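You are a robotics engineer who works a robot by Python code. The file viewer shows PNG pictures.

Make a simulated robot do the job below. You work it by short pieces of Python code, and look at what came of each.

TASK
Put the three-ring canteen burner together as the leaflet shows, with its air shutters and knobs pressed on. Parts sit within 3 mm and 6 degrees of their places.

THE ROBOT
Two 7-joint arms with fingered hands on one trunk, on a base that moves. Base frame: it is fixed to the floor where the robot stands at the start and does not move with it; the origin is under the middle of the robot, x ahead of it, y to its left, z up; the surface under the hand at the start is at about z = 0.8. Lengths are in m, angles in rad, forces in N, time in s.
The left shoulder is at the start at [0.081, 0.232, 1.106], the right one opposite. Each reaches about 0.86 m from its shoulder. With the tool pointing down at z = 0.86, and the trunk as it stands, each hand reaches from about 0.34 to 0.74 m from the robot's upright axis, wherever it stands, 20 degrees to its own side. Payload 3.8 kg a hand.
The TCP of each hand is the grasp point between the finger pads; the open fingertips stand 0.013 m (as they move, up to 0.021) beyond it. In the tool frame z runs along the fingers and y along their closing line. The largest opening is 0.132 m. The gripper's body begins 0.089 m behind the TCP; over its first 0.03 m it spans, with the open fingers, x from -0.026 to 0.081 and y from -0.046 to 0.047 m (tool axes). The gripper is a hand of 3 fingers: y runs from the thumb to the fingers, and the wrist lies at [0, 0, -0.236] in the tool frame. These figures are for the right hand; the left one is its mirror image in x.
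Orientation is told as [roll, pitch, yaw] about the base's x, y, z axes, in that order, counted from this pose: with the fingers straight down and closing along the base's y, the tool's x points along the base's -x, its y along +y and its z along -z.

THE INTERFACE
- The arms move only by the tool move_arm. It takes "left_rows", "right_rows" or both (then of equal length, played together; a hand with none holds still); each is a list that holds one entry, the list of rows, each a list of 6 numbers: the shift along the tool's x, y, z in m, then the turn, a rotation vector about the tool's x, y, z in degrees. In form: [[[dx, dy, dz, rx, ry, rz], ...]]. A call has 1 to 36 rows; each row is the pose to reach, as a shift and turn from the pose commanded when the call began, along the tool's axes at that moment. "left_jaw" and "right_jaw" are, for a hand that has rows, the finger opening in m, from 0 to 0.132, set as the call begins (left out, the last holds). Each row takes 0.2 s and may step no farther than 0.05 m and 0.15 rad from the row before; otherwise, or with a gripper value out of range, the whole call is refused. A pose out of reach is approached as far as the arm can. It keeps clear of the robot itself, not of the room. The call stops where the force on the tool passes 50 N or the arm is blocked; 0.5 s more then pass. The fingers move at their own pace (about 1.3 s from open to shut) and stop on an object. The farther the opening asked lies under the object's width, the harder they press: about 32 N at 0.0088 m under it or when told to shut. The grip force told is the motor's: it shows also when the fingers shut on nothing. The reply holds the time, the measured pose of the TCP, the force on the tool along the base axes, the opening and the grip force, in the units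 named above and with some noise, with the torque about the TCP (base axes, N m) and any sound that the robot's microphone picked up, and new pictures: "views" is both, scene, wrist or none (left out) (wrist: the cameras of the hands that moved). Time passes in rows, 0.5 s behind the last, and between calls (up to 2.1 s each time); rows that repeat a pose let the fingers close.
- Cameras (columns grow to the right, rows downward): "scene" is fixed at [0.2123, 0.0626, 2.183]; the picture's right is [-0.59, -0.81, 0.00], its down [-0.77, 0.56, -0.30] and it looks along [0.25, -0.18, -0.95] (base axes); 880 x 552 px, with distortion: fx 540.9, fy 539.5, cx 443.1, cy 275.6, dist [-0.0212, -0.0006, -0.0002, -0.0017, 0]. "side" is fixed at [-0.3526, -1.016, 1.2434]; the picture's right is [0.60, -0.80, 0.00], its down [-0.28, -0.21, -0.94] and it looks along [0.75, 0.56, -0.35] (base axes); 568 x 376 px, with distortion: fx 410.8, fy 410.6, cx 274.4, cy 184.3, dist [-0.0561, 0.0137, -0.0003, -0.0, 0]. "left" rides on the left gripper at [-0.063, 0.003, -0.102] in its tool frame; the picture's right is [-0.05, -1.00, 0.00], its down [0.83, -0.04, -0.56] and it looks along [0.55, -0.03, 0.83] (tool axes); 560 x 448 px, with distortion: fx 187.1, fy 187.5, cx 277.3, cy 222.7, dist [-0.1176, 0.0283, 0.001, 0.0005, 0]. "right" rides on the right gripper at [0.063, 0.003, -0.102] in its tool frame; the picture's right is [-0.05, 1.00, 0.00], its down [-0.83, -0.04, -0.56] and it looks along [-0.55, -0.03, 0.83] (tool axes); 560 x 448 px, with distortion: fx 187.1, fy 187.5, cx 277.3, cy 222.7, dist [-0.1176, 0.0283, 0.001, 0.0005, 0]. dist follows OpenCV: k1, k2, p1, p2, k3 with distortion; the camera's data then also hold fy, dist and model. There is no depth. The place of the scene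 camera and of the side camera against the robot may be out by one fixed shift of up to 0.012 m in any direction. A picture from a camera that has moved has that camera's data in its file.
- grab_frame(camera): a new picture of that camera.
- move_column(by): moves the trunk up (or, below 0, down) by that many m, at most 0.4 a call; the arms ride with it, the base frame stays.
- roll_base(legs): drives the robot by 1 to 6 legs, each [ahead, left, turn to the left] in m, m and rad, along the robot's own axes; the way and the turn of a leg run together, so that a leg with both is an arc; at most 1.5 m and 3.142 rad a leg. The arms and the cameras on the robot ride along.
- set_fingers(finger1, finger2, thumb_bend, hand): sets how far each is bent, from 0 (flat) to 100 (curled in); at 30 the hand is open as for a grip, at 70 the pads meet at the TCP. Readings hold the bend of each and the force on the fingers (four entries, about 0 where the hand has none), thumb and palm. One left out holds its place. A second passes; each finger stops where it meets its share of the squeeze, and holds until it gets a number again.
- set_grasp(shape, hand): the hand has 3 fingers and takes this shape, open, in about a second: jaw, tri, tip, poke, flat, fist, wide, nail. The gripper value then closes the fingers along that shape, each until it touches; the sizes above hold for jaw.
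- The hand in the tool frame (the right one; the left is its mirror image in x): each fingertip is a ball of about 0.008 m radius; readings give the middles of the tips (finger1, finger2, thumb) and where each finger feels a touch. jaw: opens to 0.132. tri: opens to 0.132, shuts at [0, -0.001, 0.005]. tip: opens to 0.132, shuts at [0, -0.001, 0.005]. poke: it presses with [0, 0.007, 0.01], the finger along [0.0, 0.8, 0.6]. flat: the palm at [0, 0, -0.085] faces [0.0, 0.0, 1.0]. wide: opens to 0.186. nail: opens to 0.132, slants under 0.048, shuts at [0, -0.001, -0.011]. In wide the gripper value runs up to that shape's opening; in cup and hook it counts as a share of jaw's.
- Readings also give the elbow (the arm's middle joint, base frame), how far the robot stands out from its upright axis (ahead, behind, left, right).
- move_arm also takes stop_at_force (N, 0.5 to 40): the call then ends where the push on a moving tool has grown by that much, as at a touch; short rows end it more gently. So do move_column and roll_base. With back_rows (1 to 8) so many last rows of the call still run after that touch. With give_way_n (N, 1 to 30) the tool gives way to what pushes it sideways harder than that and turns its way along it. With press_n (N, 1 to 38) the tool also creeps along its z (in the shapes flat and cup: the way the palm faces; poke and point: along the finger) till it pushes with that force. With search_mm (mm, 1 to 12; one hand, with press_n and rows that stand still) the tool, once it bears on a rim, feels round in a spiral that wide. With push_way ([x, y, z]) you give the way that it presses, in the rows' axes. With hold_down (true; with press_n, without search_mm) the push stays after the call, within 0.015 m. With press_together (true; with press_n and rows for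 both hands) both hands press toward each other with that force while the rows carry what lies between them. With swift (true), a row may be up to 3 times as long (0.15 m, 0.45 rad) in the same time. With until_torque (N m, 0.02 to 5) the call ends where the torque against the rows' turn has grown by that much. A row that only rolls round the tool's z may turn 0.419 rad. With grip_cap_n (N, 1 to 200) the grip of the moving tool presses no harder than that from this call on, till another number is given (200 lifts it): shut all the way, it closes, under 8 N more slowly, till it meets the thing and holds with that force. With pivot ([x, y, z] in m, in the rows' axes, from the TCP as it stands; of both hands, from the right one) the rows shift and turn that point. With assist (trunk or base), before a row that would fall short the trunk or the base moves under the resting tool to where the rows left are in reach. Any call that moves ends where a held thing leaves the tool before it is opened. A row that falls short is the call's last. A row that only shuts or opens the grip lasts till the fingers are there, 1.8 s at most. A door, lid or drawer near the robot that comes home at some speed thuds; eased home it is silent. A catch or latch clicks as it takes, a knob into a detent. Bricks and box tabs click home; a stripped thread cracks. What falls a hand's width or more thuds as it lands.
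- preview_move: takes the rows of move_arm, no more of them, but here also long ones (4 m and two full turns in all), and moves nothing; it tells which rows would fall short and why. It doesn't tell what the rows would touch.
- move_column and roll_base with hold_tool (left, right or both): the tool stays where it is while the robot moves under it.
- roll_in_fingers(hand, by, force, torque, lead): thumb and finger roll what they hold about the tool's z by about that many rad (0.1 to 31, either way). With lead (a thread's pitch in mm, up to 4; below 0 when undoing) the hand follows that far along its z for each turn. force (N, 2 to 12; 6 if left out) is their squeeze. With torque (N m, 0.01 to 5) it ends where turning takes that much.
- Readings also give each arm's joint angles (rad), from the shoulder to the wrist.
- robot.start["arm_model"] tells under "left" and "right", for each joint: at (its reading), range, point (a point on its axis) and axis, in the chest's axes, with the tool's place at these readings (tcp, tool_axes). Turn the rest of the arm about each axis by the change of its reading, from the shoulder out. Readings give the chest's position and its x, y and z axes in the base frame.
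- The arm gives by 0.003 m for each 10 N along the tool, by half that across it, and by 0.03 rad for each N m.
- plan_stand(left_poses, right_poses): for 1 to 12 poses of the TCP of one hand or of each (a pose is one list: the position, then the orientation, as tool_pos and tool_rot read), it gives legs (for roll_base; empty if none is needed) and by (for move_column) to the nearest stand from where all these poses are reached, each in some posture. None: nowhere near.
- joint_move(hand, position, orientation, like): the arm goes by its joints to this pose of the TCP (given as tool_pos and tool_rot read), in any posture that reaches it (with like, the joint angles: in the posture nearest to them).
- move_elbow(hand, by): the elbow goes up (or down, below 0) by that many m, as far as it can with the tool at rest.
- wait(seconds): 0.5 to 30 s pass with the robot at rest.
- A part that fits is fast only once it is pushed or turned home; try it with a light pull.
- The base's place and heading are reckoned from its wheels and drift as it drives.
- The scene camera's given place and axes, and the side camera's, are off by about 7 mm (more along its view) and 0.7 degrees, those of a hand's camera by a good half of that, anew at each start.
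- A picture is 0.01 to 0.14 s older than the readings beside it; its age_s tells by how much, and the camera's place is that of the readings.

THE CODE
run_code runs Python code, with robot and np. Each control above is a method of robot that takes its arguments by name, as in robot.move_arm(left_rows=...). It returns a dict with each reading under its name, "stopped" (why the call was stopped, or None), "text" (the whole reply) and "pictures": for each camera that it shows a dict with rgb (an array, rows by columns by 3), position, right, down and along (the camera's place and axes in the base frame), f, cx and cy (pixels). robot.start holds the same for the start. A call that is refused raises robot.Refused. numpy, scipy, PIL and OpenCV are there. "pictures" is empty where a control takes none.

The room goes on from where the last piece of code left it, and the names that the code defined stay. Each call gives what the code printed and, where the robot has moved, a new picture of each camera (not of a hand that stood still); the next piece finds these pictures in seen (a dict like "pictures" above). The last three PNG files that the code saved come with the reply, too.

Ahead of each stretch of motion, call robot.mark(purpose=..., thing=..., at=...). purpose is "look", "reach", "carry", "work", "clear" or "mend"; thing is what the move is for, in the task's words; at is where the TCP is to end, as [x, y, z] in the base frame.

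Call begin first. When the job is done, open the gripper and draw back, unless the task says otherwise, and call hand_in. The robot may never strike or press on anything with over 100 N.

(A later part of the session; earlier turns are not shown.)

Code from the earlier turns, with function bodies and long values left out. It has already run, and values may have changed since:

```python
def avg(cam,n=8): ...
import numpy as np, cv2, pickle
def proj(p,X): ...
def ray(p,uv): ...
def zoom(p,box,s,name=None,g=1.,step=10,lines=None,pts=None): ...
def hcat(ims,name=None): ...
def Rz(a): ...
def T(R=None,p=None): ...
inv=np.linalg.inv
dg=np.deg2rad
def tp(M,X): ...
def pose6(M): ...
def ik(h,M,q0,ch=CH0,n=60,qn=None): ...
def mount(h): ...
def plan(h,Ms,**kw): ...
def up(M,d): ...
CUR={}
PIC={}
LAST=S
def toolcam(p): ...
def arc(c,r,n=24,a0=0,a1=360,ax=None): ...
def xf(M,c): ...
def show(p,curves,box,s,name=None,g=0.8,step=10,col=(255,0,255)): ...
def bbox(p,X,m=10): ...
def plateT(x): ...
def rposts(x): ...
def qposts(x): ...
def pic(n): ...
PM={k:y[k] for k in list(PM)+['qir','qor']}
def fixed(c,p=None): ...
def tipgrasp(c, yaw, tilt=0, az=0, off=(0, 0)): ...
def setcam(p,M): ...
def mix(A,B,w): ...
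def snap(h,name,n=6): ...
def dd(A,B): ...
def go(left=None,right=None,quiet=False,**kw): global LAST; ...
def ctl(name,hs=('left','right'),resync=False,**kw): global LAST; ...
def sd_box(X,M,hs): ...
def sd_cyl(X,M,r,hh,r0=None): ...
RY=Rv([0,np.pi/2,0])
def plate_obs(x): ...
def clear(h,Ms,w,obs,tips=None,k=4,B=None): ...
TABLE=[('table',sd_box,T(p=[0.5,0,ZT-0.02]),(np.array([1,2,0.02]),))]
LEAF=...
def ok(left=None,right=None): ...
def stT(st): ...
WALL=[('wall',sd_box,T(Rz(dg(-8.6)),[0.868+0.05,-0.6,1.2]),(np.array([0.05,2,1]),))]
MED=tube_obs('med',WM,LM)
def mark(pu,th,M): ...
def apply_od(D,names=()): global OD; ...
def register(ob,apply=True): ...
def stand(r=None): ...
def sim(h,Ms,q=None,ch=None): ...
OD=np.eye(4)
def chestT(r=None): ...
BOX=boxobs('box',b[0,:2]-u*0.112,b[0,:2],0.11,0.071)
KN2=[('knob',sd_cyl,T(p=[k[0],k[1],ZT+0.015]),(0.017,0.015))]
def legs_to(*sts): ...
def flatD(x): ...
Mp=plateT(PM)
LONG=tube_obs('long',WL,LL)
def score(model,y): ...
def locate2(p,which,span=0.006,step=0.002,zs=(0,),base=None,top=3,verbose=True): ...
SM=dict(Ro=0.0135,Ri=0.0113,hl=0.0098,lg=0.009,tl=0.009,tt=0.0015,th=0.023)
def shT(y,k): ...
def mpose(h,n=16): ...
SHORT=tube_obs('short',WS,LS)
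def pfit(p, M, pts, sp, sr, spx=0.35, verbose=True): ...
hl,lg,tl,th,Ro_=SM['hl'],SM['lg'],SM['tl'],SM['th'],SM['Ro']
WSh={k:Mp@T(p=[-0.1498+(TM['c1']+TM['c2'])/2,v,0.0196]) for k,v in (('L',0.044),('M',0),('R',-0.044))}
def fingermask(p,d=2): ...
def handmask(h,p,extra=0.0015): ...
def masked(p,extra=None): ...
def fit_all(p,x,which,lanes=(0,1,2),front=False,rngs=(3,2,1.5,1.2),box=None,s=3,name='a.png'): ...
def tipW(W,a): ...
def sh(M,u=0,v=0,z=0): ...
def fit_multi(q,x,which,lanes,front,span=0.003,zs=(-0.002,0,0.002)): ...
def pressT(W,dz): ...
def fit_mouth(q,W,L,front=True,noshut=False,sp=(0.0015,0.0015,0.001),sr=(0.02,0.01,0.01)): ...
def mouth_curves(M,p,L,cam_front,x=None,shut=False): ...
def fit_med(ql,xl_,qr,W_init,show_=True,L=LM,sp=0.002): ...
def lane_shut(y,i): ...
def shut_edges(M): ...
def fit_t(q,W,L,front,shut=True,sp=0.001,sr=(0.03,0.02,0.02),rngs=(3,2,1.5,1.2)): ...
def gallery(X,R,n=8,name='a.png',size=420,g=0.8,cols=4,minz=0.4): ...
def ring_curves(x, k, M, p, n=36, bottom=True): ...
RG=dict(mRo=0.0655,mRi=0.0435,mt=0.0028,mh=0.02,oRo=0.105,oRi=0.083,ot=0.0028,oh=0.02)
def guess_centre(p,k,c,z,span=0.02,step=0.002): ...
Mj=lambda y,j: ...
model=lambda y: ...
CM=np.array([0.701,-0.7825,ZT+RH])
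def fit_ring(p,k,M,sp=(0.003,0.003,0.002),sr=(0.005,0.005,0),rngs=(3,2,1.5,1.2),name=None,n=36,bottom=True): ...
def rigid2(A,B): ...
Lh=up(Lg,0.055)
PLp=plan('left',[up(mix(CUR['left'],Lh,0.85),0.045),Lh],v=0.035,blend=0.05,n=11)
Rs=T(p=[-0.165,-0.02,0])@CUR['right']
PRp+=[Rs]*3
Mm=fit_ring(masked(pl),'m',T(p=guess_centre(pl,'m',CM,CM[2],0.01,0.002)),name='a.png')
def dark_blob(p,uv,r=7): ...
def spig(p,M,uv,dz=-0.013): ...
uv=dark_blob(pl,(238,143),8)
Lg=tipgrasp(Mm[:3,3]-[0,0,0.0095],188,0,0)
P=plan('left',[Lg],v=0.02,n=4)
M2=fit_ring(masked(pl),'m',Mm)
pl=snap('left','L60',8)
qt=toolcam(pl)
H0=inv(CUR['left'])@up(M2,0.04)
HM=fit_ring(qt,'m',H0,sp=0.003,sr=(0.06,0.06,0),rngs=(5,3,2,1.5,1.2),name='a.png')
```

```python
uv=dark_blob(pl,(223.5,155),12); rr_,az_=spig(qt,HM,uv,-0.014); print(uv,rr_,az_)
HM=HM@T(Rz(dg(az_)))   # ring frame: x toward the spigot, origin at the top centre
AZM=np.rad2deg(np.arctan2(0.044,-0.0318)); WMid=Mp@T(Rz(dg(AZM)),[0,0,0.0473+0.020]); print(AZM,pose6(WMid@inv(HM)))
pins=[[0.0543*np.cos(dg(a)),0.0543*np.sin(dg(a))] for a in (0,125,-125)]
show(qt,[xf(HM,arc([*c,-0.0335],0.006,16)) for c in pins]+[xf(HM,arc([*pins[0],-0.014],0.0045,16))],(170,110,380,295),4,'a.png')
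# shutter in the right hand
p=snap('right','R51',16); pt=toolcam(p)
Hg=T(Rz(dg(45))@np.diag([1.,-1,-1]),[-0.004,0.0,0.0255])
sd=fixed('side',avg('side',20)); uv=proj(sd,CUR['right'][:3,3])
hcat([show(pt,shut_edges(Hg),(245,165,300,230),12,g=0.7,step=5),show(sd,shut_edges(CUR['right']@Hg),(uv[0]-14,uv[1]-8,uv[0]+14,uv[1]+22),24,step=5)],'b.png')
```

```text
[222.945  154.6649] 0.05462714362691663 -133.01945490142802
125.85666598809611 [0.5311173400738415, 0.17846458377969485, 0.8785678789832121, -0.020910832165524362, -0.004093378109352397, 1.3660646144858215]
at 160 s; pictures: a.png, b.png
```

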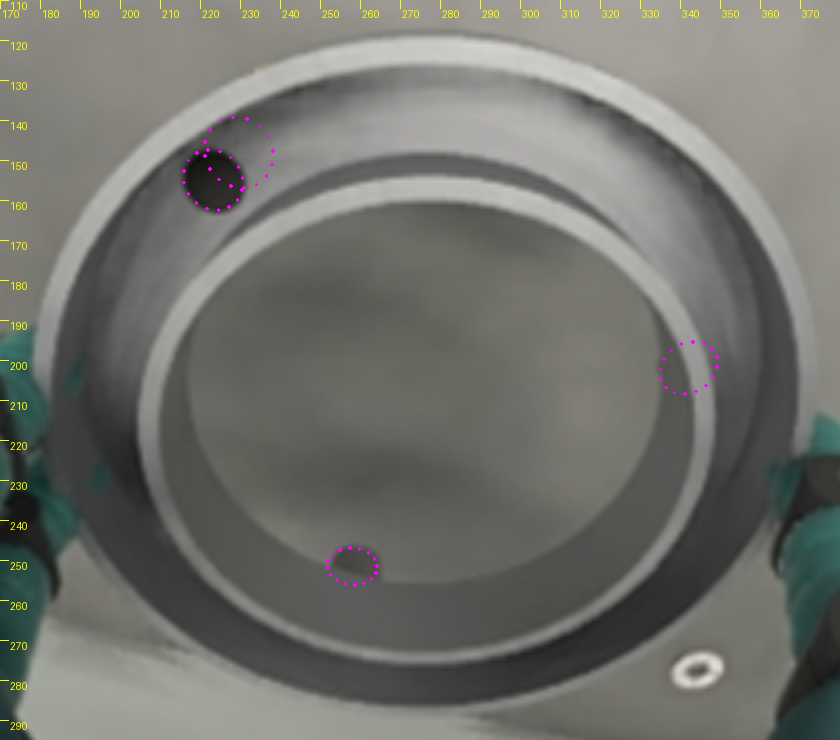

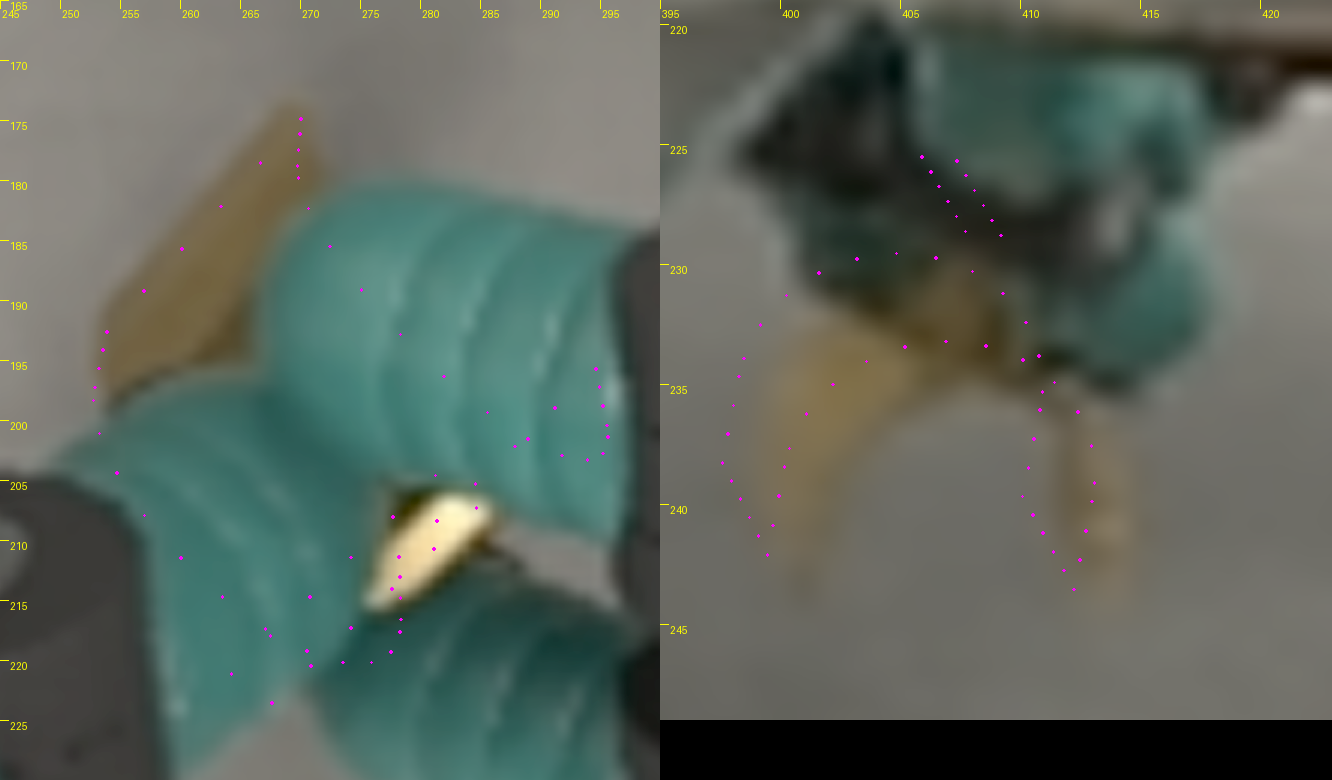

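```python
Wn=CUR['right']@Hg; az=np.arctan2(Wn[1,0],Wn[0,0]); top=tp(Wn,[0,0,0.0207]); Hg2=inv(CUR['right'])@T(Rz(az),top-[0,0,0.0207])
pts=[([hl,SM['Ro'],-lg],(269.5,173.2)),([-hl,SM['Ro'],-lg],(252.8,191.5)),([tl,0,th],(284.6,206.3)),([-0.001,0,th],(275.5,215.5))]
HS3=pfit(pt,Hg2,pts,(0.002,0.002,0.001),(0.04,0.06,0.1),spx=0.5); print(HS3)
show(pt,shut_edges(HS3),(245,165,300,230),12,'a.png',g=0.7,step=5)
def shut_obs(v): M=Mp@T(p=[-0.1335,v,0.0196]); return [('shut',sd_cyl,M@T(RY),(0.014,0.016)),('tab',sd_box,M@T(p=[0,0,0.018]),(np.array([0.0086,0.0015,0.005]),))]
OB=plate_obs(PM)+MED+LONG+SHORT+shut_obs(0.044)+shut_obs(-0.044)
for fl in (0,180):
    G=up(WSh['M']@T(Rz(dg(fl)))@inv(HS3),0.003); print(fl,pose6(G),clear('right',G,0,OB,LAST['right_fingertips'],6),clear('right',G,0.012,OB,None,4))
```

```text
d [ 2.3 -0.8  0. ] [ 0.2 -4.5 -0.5] sd [0.4 0.4 0.9] [0.8 0.9 1.5] res [-0.2  0.3  0.  -0.1  0.4 -0.1 -0.4 -0. ]
[[ 0.7004  0.7114 -0.0576 -0.003 ]
 [ 0.7138 -0.6978  0.0605 -0.0001]
 [ 0.0029 -0.0835 -0.9965  0.0256]
 [ 0.      0.      0.      1.    ]]
0 [0.4031602350407963, 0.20379110506698317, 0.8643448260486665, 0.060657991552731216, -0.057587795267145525, -2.4986133625403557] [('longcol', 7.0), ('longtube', 7.4), ('stem', 12.5), ('tab', 18.8), ('noz', 19.3), ('shut', 20.6)] [('longcol', 3.3), ('longtube', 4.9), ('stem', 10.5), ('shut', 14.7)]
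180 [0.39776671705321826, 0.19620563405568364, 0.8643448260486665, 0.06065799155273138, -0.057587795267145525, 0.6429792910494367] [('longcol', 7.0), ('stem', 7.1), ('longtube', 7.4), ('valve', 10.3), ('noz', 16.8), ('tab', 18.8)] [('longcol', 3.2), ('longtube', 5.5), ('stem', 6.0), ('valve', 6.7)]
at 160 s; pictures: a.png
```

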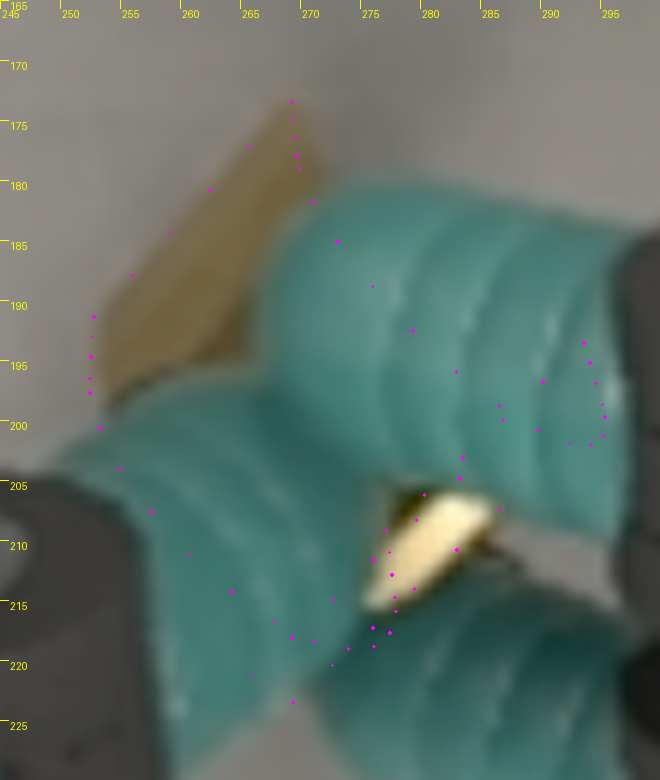

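```python
stA2=(-0.035,0.05,4)
Dst=stT(stA2)@inv(stT(stand())); Di=inv(Dst)
GR=WSh['M']@inv(HS3); GLm=WMid@inv(HM)
Rc_=Di@T(p=[0,-0.02,0.105])@GR; Lc_=Di@T(p=[-0.02,0.235,0.095])@GLm
print(pose6(Rc_),pose6(Lc_))
c=CUR['left']; PLp=plan('left',[up(mix(c,Lc_,0.12),0.06),Lc_],v=0.035,w=0.135,blend=0.05)
c=CUR['right']; PRp=plan('right',[up(mix(c,Rc_,0.3),0.055),Rc_],v=0.035,w=0.135,blend=0.04,n=len(PLp))
print(len(PLp),min(np.linalg.norm(tp(a,[0,0,-0.2])-tp(b,[0,0,-0.2])) for a,b in zip(PLp,PRp)),sim('left',PLp),sim('right',PRp))
print(clear('left',PLp,0.128,WALL+BOX+LEAF+KN2))
ch2=Dst@chestT()
print(ik('left',GLm,sim('left',PLp)[0],ch2),ik('right',GR,sim('right',PRp)[0],ch2))
L=legs_to((-0.065,-0.27,-1),stA2); print(L)
S0=stT(stand()); way=[]
for leg in L:
    for t in np.linspace(0,1,10):
        th_=leg[2]*t; V=np.array([[np.sin(th_),-(1-np.cos(th_))],[1-np.cos(th_),np.sin(th_)]])/th_ if abs(th_)>1e-6 else np.eye(2)
        way.append(S0@T(Rz(th_),[*(V@(np.array(leg[:2])*t)),0]))
    S0=way[-1]
print(clear('left',[w@inv(stT(stand()))@Lc_ for w in way],0.128,LEAF+BOX+OB))
ok(left=PLp,right=PRp)
```

```text
[0.4988993587628767, -0.7081398220802626, 0.9663448260486662, 0.060657991552731216, -0.057587795267145525, -2.908663814419284] [0.6894675145411547, -0.5405438157006943, 0.9735678789832118, -0.020910832165524473, -0.004093378109352397, 0.956014162606894]
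20 0.225757956052398 (array([ 1.9 ,  1.32, -1.33,  1.44, -1.39,  1.61,  0.29]), np.float64(0.0001), array([ 0.48, -0.32,  1.19])) (array([ 2.1 ,  0.33, -1.22,  1.33, -1.46,  1.76, -0.69]), np.float64(0.0001), array([ 0.35, -0.94,  1.17]))
[('knob', 81.8), ('wall', 81.9), ('box', 121.7), ('leaf', 128.9)]
(array([ 1.8994,  0.7979, -1.401 ,  1.396 , -1.5019,  1.4624,  0.7369]), np.float64(1.3176115315414548e-05), array([0.3273, 0.4006, 1.1407])) (array([ 1.9605,  0.2226, -1.333 ,  1.2634, -1.5868,  1.608 , -0.6983]), np.float64(7.447016284937037e-06), array([ 0.36  , -0.0719,  1.1112]))
[[-0.1765, 0.3622, 0.3228], [0.0384, 0.3192, 0.0873]]
[('q4', 62.0), ('q3', 62.1), ('q1', 66.7), ('leaf', 72.1)]
every row is in reach
at 160 s; pictures: scene, side
```

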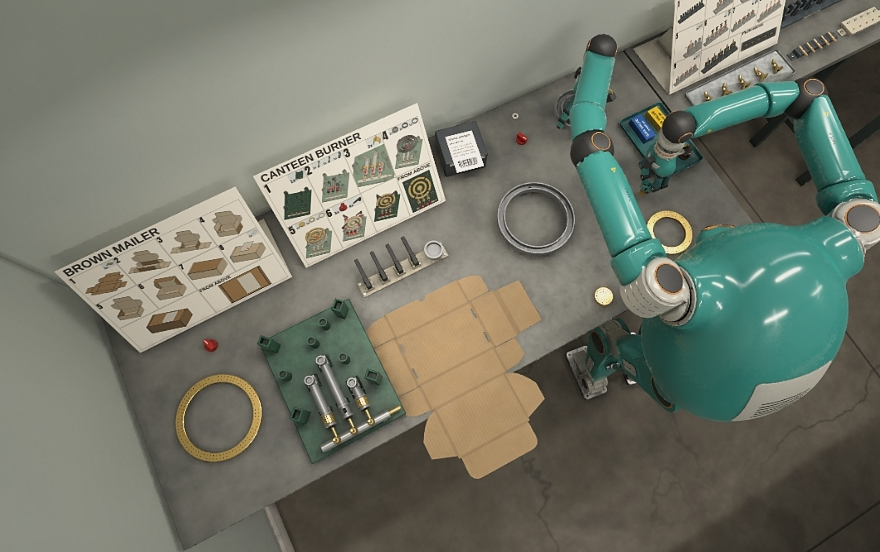

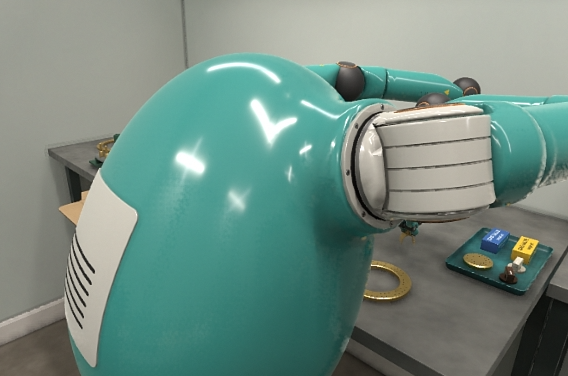

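```python
mark('carry','air shutter and middle burner body',GR)
r=go(left=PLp,right=PRp)
print(LAST.get('left_touch'),LAST.get('right_touch'))
if LAST['right_finger forces'][1]>2.5 and LAST['left_grip_force']>15:
    r=ctl('roll_base',resync=True,legs=L); print(stand())
    print(LAST.get('left_touch'),LAST.get('right_touch'))
pl=snap('left','L61',8); p=snap('right','R52',8)
hcat([zoom(pl,(0,0,560,448),1.5,step=50),zoom(p,(0,0,560,448),1.5,step=50)],'a.png')
hcat([zoom(pic(n),(245,165,300,230),12,step=5,g=0.7) for n in ('R51','R52')],'b.png')
```

```text
t=164.1 stopped: None
  left pos [0.6973, -0.5594, 0.9742] rot [-0.024, 0.0, 0.942] F [-0.5, -0.7, -2.3] M [0.0, 0.03, -0.01] w 0.1221 g 25.4
     q [1.95, 1.323, -1.393, 1.433, -1.36, 1.585, 0.278] elbow [0.486, -0.3422, 1.1931] ff [12.4, 10.6, 0.1, 0.0, 22.2, 0.0]
  right pos [0.5007, -0.7275, 0.9665] rot [0.061, -0.058, -2.924] F [-0.3, 0.4, 0.2] M [0.0, 0.0, -0.01] w 0.0 g 4.3
     q [2.105, 0.337, -1.225, 1.335, -1.452, 1.754, -0.689] elbow [0.351, -0.9571, 1.1677] ff [0.0, 4.0, 0.1, 0.0, 4.9, 0.0]
  > left joints allow a turn about the tool's z of: [3.142, -2.618]
  > right joints allow a turn about the tool's z of: [3.665, -2.269]
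     meas [ 0.691  -0.5404  0.9748] minus goal [ 1.48  0.15  1.27 -0.29 -0.04  0.2 ] 
     meas [ 0.4988 -0.7112  0.9668] minus goal [-0.13 -3.05  0.47  0.02  0.03  0.15] 
[[-0.0112, 0.0598, 0.0055], [0.0102, 0.0584, 0.0062], [-0.0008, -0.0654, 0.0015]] [None, [-0.0073, -0.0007, 0.0048], [-0.005, -0.0022, 0.0051]]
t=171.1 stopped: None
  left pos [0.518, 0.4177, 0.9723] rot [-0.024, 0.0, 1.38] F [0.5, 0.6, -1.7] M [-0.03, -0.01, 0.01] w 0.1222 g 25.9
     q [1.95, 1.321, -1.393, 1.433, -1.36, 1.585, 0.283] elbow [0.2333, 0.5263, 1.1888] ff [13.3, 10.3, 0.1, 0.0, 22.8, 0.1]
  right pos [0.4108, 0.1839, 0.9663] rot [0.061, -0.058, -2.488] F [0.5, -0.2, -0.7] M [0.05, -0.02, 0.02] w 0.0 g 4.8
     q [2.105, 0.337, -1.225, 1.332, -1.452, 1.754, -0.689] elbow [0.3756, -0.0923, 1.1691] ff [0.1, 3.9, 0.1, 0.0, 4.9, 0.0]
     meas left [0.4938 0.433  0.9727] minus cur [-195.68  973.5    -0.84   -0.29   -0.06   25.35]
     meas right [0.3919 0.1985 0.9664] minus cur [-106.99  906.69    0.1     0.02   -0.02   25.12]
[-0.0425  0.0557  5.4295]
[[-0.0109, 0.0593, 0.0064], [0.0101, 0.0586, 0.0056], [-0.0012, -0.0656, 0.0016]] [None, [-0.0076, -0.0005, 0.0053], [-0.0036, -0.0024, 0.0059]]
at 171 s; pictures: scene, right, left, side, a.png, b.png
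```

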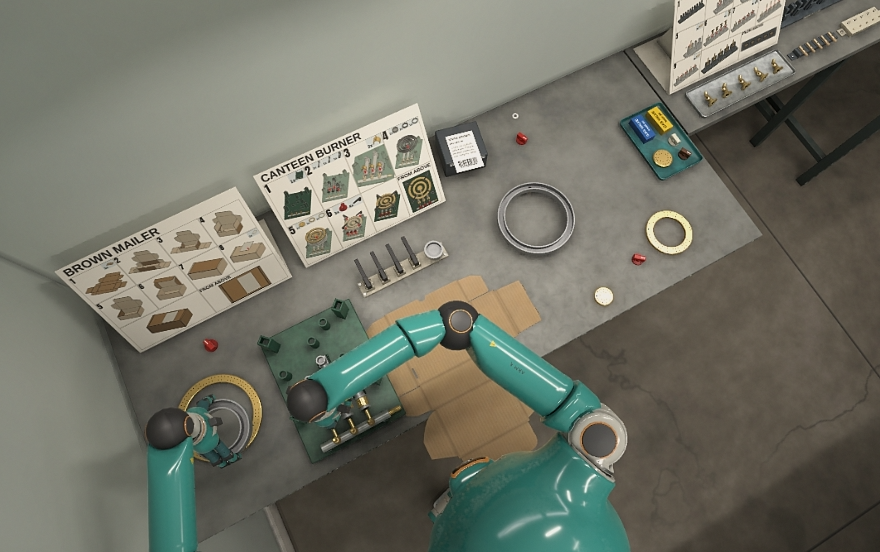

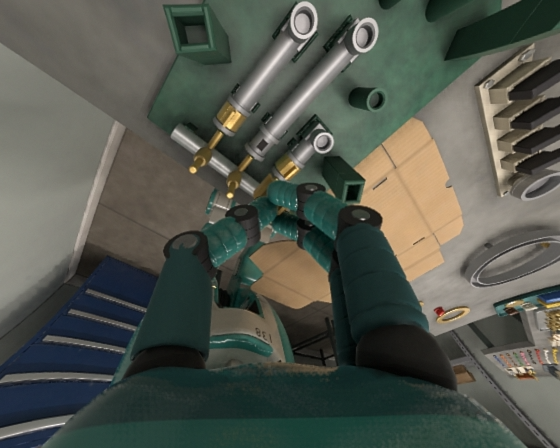

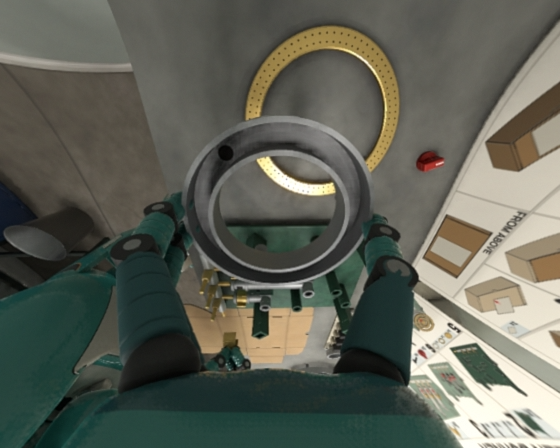

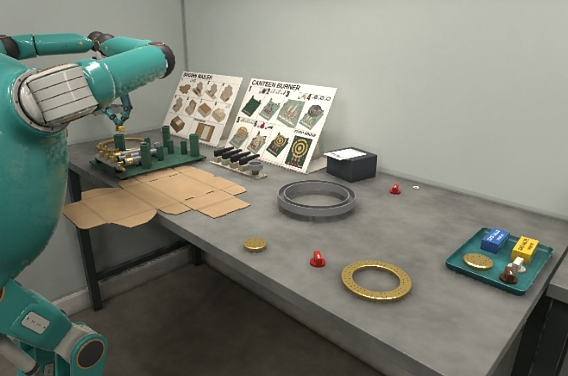

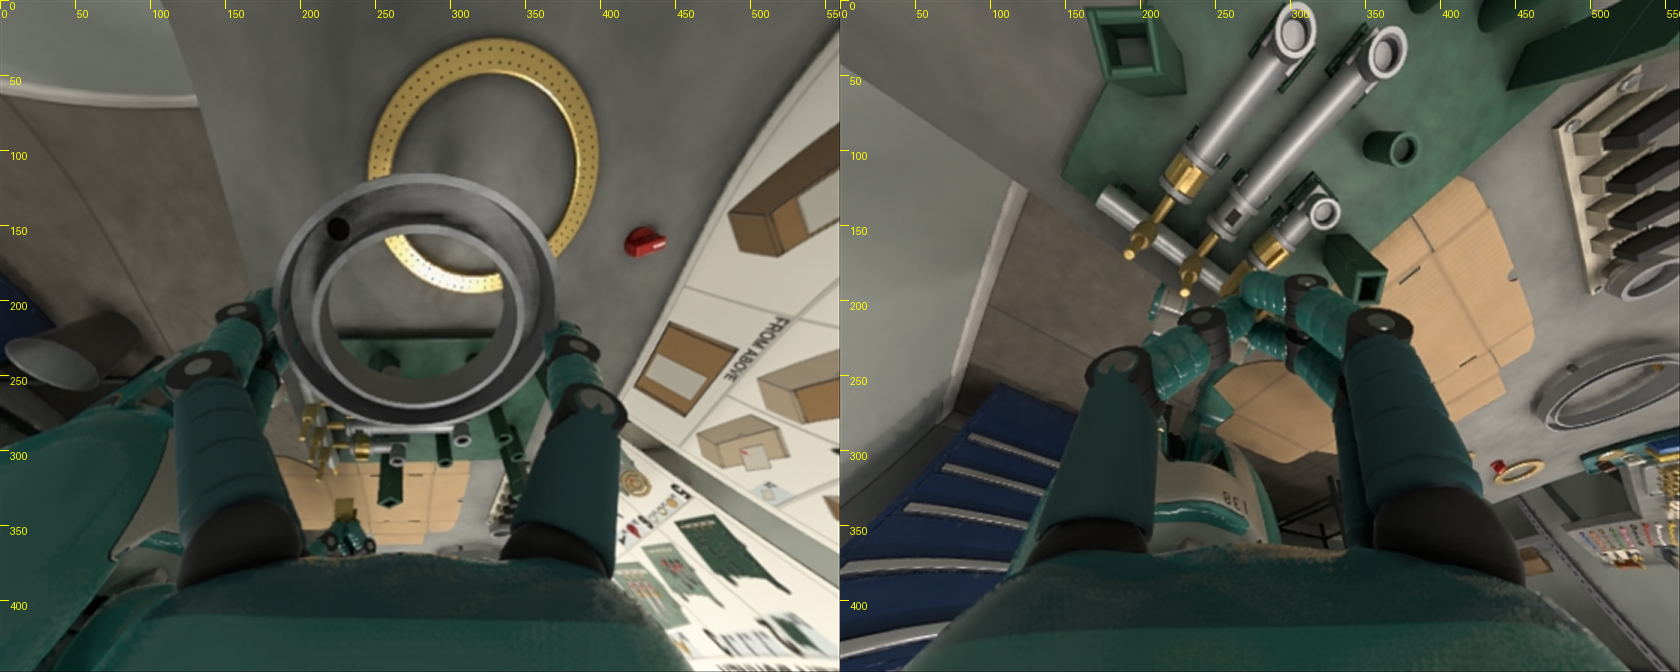

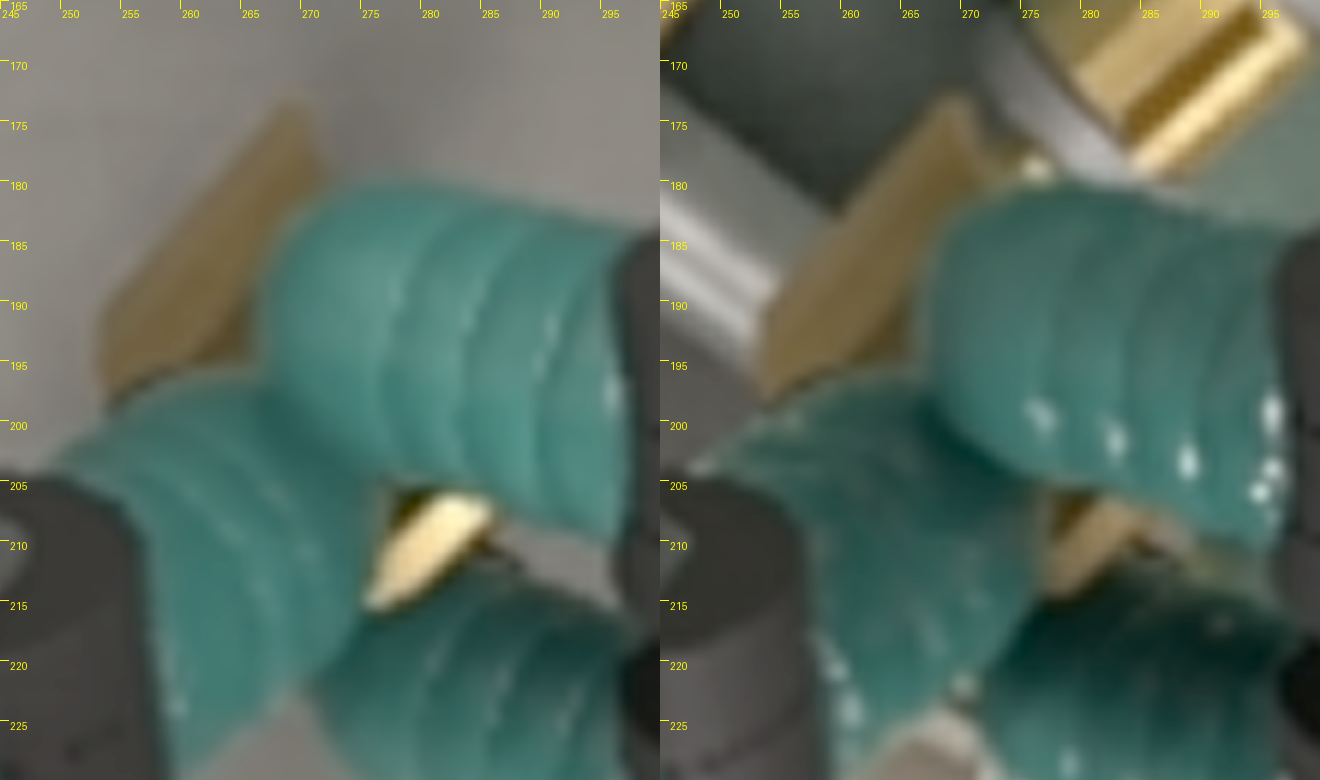

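```python
def ring_in_hand(pl,H,k='m',name=None,zs=(0,0.002,0.004,0.006),tilts=(0,)):
    qt=toolcam(pl); qt['mask']=masked(pl)['mask']; out=[]
    for dz in zs:
        H1=fit_ring(qt,k,T(p=[0,0,dz])@H,sp=0.003,sr=(0.06,0.06,0),rngs=(4,3,2,1.5,1.2))
        out.append((score(lambda y:ring_curves(RG,k,H1,qt,36,False),None),H1))
    out.sort(key=lambda t:-t[0]); H1=out[0][1]; print([round(o[0]) for o in out])
    if name:
        cs=[c for _,_,c,_ in ring_curves(RG,k,H1,qt,36,False)]; b=bbox(qt,np.vstack([c[0] for c in cs]),8); show(qt,cs,b,4,name)
    return H1,qt
H1,qt=ring_in_hand(pl,HM,name='a.png'); print(dd(H1,HM),H1[:3,3])
Q=[tp(Mp,c) for c,a in qposts(PM)]
register([('R52',Q[3],(190.5,31)),('R52',Q[2],(353,191)),('R52',tp(Mp,rposts(PM)[0]),(375.5,99.5))],apply=True)
qr=masked(pic('R52')); x=locate2(qr,['q3','q4','r1','nob'],span=0.002)
x=fit_all(qr,x,['q3','q4','r1','nob'],lanes=(1,),name='b.png',box=(150,0,400,220),s=4); print(dd(plateT(x),Mp))
PIC['L61']=setcam(PIC['L61'],CUR['left']@mount('left')); PIC['L61']['tool']=CUR['left'].copy()
apply_od(flatD(x),['R52','L61']); print(stand())
```

```text
t0=0.0004(0.0001) t1=-0.0024(0.0001) t2=-0.0031(0.0002) t3=0.0220(0.0040) t4=-0.0060(0.0042)
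  n 135 median px 0.2 in 0.7px 1.0
t0=0.0004(0.0001) t1=-0.0023(0.0001) t2=-0.0011(0.0002) t3=0.0223(0.0040) t4=-0.0056(0.0042)
  n 135 median px 0.19 in 0.7px 0.99
t0=0.0004(0.0001) t1=-0.0023(0.0001) t2=0.0009(0.0002) t3=0.0223(0.0040) t4=-0.0057(0.0042)
  n 135 median px 0.19 in 0.7px 1.0
t0=0.0004(0.0001) t1=-0.0022(0.0001) t2=0.0029(0.0002) t3=0.0226(0.0040) t4=-0.0057(0.0042)
  n 135 median px 0.2 in 0.7px 1.0
[108, 108, 108, 108]
[-1.74 -1.54  3.11 -1.2   0.53 -0.01] [-0.0036 -0.0026 -0.002 ]
[-0.0028  0.0042 -0.0348] [-1.5 -0.2  0.8  1.9  1.2  0.3]
OD [-18.56  11.46   0.     0.     0.    -0.98]
[(np.float64(69.7), array([ 0.44, -0.69, -0.52,  0.03, -0.09, -0.51])), (np.float64(69.2), array([ 0.45, -0.71, -0.5 ,  0.03, -0.1 , -0.51])), (np.float64(64.7), array([ 0.19, -0.13,  0.24,  0.  , -0.14, -0.4 ]))]
px=0.5330(0.0002) py=0.1791(0.0002) pz=0.8163(0.0003) pa=-0.1613(0.0009) prx=0.0026(0.0036) pry=-0.0059(0.0025) du1=0.0002(0.0002) dv1=0.0001(0.0002)
  n 186 median px 0.21 in 0.7px 0.94
[ 0.6  -0.9  -0.12  0.15 -0.34 -0.63]
OD [-17.29   6.3    0.     0.     0.    -0.35]
[-0.0427  0.056   4.0642]
at 171 s; pictures: a.png, b.png
```

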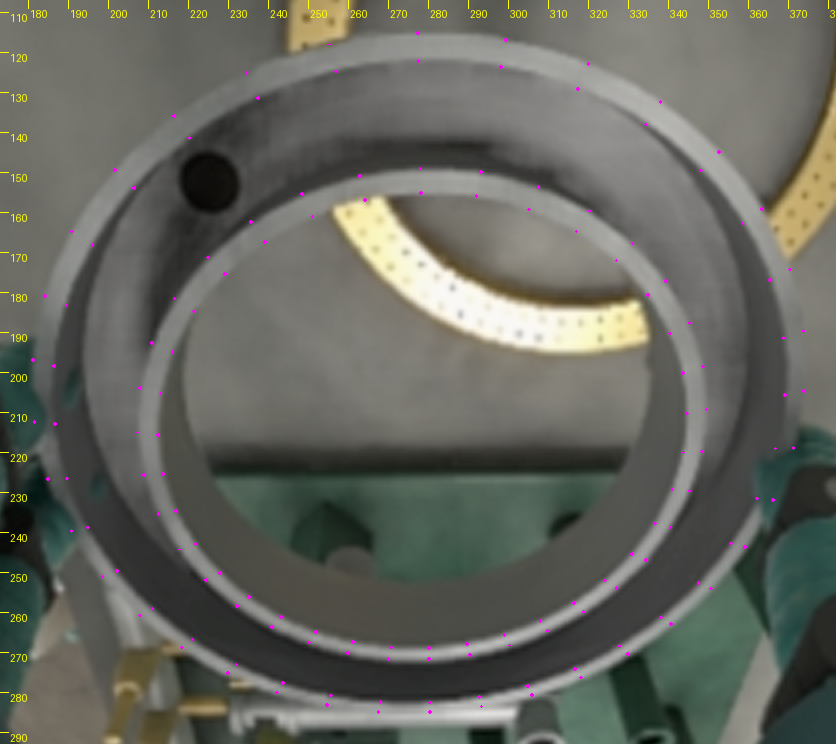

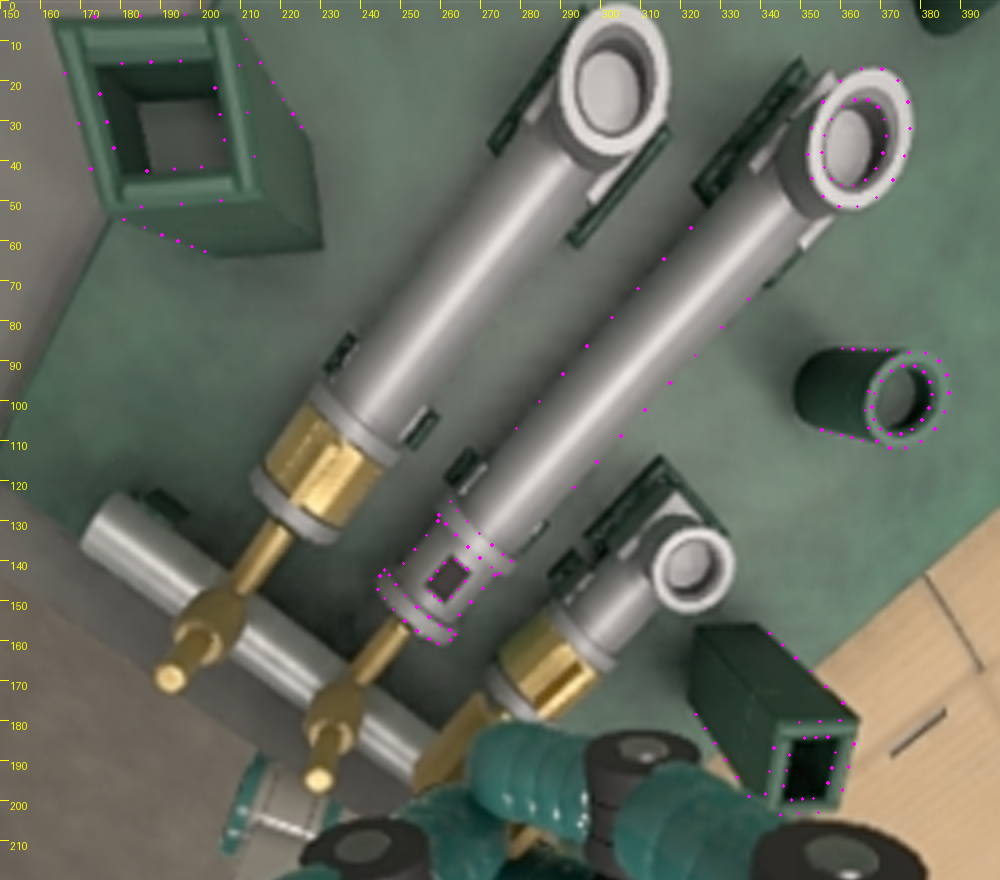

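```python
import inspect
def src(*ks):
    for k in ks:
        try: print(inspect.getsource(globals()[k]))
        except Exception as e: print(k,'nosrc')
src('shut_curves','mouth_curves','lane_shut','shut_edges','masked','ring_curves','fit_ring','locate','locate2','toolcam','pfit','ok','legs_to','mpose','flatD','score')
print(WSh, HS3, CUR, OD)
```

```text
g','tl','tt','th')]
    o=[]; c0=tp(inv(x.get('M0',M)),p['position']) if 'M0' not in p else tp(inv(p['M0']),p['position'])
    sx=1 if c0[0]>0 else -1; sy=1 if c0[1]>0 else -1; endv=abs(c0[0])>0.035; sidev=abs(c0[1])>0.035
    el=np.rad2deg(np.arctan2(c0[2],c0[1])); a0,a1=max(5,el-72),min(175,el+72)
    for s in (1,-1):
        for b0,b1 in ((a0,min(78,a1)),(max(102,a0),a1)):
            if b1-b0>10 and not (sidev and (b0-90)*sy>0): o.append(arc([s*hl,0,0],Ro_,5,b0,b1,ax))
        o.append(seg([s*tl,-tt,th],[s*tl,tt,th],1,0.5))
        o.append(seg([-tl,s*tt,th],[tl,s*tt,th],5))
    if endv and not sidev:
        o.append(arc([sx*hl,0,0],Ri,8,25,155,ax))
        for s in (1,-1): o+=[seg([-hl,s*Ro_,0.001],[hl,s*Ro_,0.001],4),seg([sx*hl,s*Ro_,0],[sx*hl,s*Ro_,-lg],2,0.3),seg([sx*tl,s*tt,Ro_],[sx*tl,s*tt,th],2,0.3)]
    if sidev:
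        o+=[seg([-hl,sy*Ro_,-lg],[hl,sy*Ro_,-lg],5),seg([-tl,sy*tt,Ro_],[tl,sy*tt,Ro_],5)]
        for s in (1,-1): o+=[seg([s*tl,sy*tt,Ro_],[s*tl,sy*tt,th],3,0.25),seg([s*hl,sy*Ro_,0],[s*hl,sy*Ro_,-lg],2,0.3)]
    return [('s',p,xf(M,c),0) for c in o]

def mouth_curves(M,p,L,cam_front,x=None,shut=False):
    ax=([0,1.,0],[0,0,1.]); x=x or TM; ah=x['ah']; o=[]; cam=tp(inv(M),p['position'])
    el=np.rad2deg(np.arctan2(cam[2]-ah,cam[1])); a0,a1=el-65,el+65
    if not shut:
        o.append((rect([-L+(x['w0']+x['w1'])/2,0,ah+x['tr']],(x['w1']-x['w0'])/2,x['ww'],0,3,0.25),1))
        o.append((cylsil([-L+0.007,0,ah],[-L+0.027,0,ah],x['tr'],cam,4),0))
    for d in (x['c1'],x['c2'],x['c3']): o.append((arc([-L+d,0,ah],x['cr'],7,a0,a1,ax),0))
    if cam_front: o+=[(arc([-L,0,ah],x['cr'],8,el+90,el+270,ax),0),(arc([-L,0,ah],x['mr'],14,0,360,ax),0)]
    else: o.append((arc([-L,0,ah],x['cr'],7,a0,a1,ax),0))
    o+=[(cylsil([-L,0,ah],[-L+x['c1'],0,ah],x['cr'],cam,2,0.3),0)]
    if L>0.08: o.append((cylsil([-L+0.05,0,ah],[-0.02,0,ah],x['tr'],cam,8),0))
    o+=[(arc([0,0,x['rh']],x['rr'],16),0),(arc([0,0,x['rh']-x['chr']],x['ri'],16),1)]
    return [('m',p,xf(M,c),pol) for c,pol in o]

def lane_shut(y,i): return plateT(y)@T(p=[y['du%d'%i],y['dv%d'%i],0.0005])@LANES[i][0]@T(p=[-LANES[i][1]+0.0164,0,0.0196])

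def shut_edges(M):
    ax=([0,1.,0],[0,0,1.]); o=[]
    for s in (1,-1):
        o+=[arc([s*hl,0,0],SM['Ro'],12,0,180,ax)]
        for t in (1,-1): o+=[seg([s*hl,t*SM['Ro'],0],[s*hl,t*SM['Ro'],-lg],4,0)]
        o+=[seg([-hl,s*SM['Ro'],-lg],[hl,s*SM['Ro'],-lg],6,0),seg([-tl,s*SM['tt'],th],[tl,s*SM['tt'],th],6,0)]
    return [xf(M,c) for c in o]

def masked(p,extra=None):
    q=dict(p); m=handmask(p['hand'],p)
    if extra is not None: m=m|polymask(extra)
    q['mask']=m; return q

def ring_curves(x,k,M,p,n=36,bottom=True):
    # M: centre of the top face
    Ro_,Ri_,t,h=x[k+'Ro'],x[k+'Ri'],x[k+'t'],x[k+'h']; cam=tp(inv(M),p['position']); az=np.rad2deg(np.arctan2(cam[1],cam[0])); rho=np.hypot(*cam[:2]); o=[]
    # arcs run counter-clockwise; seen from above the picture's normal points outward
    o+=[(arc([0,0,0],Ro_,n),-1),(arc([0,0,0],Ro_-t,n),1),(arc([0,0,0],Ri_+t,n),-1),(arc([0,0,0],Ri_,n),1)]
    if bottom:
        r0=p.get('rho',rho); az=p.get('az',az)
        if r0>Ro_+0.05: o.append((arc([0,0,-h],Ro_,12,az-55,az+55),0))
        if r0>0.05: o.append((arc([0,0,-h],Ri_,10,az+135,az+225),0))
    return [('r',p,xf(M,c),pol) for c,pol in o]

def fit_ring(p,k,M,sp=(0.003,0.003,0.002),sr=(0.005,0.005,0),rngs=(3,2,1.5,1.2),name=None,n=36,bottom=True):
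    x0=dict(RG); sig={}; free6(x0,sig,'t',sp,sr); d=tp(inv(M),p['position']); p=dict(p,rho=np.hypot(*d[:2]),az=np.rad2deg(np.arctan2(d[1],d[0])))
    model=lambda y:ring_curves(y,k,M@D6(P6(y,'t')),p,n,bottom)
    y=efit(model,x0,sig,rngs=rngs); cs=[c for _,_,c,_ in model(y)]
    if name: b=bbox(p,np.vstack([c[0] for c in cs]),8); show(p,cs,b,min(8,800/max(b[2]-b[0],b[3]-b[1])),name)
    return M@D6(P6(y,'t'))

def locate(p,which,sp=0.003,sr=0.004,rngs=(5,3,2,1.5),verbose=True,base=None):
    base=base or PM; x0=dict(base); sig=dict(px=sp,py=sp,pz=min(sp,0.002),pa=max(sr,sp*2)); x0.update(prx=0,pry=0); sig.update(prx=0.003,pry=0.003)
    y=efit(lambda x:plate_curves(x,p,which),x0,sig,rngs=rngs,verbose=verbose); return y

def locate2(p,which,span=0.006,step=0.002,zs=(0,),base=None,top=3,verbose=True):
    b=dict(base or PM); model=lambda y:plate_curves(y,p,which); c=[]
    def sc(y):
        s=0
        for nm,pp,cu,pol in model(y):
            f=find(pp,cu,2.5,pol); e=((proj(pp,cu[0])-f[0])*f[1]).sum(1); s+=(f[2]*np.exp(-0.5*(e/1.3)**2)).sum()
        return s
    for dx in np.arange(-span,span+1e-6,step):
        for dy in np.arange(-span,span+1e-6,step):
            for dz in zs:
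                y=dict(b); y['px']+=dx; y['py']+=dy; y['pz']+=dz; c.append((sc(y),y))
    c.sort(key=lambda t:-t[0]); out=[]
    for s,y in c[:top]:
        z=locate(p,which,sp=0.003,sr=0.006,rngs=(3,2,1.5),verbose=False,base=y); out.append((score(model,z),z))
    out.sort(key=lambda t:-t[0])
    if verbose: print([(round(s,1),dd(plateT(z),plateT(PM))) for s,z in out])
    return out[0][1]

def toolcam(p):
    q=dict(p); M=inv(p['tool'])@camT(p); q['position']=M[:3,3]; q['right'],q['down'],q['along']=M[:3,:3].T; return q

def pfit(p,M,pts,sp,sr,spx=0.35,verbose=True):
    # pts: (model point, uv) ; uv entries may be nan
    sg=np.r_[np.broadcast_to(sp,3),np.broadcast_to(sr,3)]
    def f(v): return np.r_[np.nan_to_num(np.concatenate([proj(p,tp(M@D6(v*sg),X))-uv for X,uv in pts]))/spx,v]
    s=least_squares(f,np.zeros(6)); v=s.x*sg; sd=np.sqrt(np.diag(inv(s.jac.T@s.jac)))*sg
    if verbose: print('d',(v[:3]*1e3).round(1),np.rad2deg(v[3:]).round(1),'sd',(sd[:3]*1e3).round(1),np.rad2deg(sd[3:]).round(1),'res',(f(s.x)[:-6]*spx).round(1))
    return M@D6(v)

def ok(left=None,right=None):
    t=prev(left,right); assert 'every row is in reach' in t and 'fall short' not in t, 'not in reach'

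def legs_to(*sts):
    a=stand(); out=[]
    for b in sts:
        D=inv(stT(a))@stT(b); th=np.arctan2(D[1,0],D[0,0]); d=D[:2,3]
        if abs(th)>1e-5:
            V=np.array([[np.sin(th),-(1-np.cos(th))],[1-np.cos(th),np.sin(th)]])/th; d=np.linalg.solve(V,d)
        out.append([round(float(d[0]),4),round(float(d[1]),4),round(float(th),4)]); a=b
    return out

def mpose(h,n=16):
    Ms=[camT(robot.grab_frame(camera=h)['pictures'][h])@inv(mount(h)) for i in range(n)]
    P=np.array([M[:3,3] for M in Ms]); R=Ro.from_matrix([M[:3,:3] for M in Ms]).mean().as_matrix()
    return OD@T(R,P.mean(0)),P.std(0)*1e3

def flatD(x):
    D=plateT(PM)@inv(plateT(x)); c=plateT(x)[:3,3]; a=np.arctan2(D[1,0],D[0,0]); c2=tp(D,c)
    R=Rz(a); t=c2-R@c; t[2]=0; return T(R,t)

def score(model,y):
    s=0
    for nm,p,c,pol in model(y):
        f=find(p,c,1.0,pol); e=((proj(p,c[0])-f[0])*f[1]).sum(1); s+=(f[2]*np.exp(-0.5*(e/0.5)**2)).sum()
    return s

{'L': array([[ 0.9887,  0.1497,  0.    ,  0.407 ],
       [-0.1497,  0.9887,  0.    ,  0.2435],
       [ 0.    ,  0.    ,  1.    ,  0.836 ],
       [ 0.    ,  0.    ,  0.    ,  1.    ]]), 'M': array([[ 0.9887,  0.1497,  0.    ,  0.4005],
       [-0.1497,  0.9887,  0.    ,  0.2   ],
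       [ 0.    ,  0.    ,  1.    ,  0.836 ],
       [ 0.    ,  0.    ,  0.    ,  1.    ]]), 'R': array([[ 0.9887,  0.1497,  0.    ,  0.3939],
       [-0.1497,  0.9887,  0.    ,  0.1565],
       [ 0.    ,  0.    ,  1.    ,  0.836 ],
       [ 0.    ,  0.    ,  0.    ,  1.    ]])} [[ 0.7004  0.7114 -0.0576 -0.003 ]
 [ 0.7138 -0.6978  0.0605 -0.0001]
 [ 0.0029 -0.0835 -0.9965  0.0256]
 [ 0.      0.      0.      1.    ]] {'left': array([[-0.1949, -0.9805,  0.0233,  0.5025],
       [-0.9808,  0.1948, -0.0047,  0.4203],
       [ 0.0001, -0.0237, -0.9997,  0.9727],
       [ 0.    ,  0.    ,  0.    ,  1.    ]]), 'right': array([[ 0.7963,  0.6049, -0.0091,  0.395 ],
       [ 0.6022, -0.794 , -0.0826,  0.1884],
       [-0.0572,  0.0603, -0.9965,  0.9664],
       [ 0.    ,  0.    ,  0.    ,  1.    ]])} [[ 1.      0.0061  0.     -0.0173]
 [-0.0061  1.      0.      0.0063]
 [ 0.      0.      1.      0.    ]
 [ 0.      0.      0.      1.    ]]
at 171 s; pictures: none, as the robot has not moved
```

```python
p=pic('R52'); zoom(p,(0,0,560,448),2,'a.png',g=0.8,step=50)
ps=fixed('scene',avg('scene',4)); zoom(ps,(150,60,750,460),2,'b.png',g=0.8,step=50)
print(LAST['text'])
```

```text
time_s: 171.1
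left_tool_pos: [0.518, 0.4177, 0.9723]
left_tool_rot: [-0.024, 0.0, 1.38]
left_wrist_force: [0.5, 0.6, -1.7]
left_moment: [-0.03, -0.01, 0.01]
left_width: 0.1222
left_grip_force: 25.9
left_shape: wide
left_bend: [36.0, 36.0, 31.0]
left_finger forces: [13.3, 10.3, 0.1, 0.0, 22.8, 0.1]
left_fingertips: [[-0.0115, 0.0647, 0.0061], [0.012, 0.064, 0.0067], [-0.0001, -0.0739, 0.0047]]
left_touch: [[-0.0109, 0.0593, 0.0064], [0.0101, 0.0586, 0.0056], [-0.0012, -0.0656, 0.0016]]
left_joint angles: [1.95, 1.321, -1.393, 1.433, -1.36, 1.585, 0.283]
left_elbow: [0.2333, 0.5263, 1.1888]
right_tool_pos: [0.4108, 0.1839, 0.9663]
right_tool_rot: [0.061, -0.058, -2.488]
right_wrist_force: [0.5, -0.2, -0.7]
right_moment: [0.05, -0.02, 0.02]
right_width: 0.0
right_grip_force: 4.8
right_shape: jaw
right_bend: [72.0, 71.0, 70.0]
right_finger forces: [0.1, 3.9, 0.1, 0.0, 4.9, 0.0]
right_fingertips: [[0.0133, 0.0034, 0.0038], [-0.0125, 0.0048, 0.0055], [-0.0003, -0.0068, 0.0028]]
right_touch: [-, [-0.0076, -0.0005, 0.0053], [-0.0036, -0.0024, 0.0059]]
right_joint angles: [2.105, 0.337, -1.225, 1.332, -1.452, 1.754, -0.689]
right_elbow: [0.3756, -0.0923, 1.1691]
trunk travel left (down, up): [-0.41, 0.071]
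robot x, y, heading: [-0.0257, 0.0495, 0.077]
stands out: [0.654, 0.28, 0.532, 0.306]
chest position: [0.0028, 0.0477, 1.1121]
chest axes: [[0.9219, 0.0703, -0.381], [-0.0762, 0.9971, -0.0003], [0.3799, 0.0293, 0.9246]]
at 171 s; pictures: a.png, b.png
```

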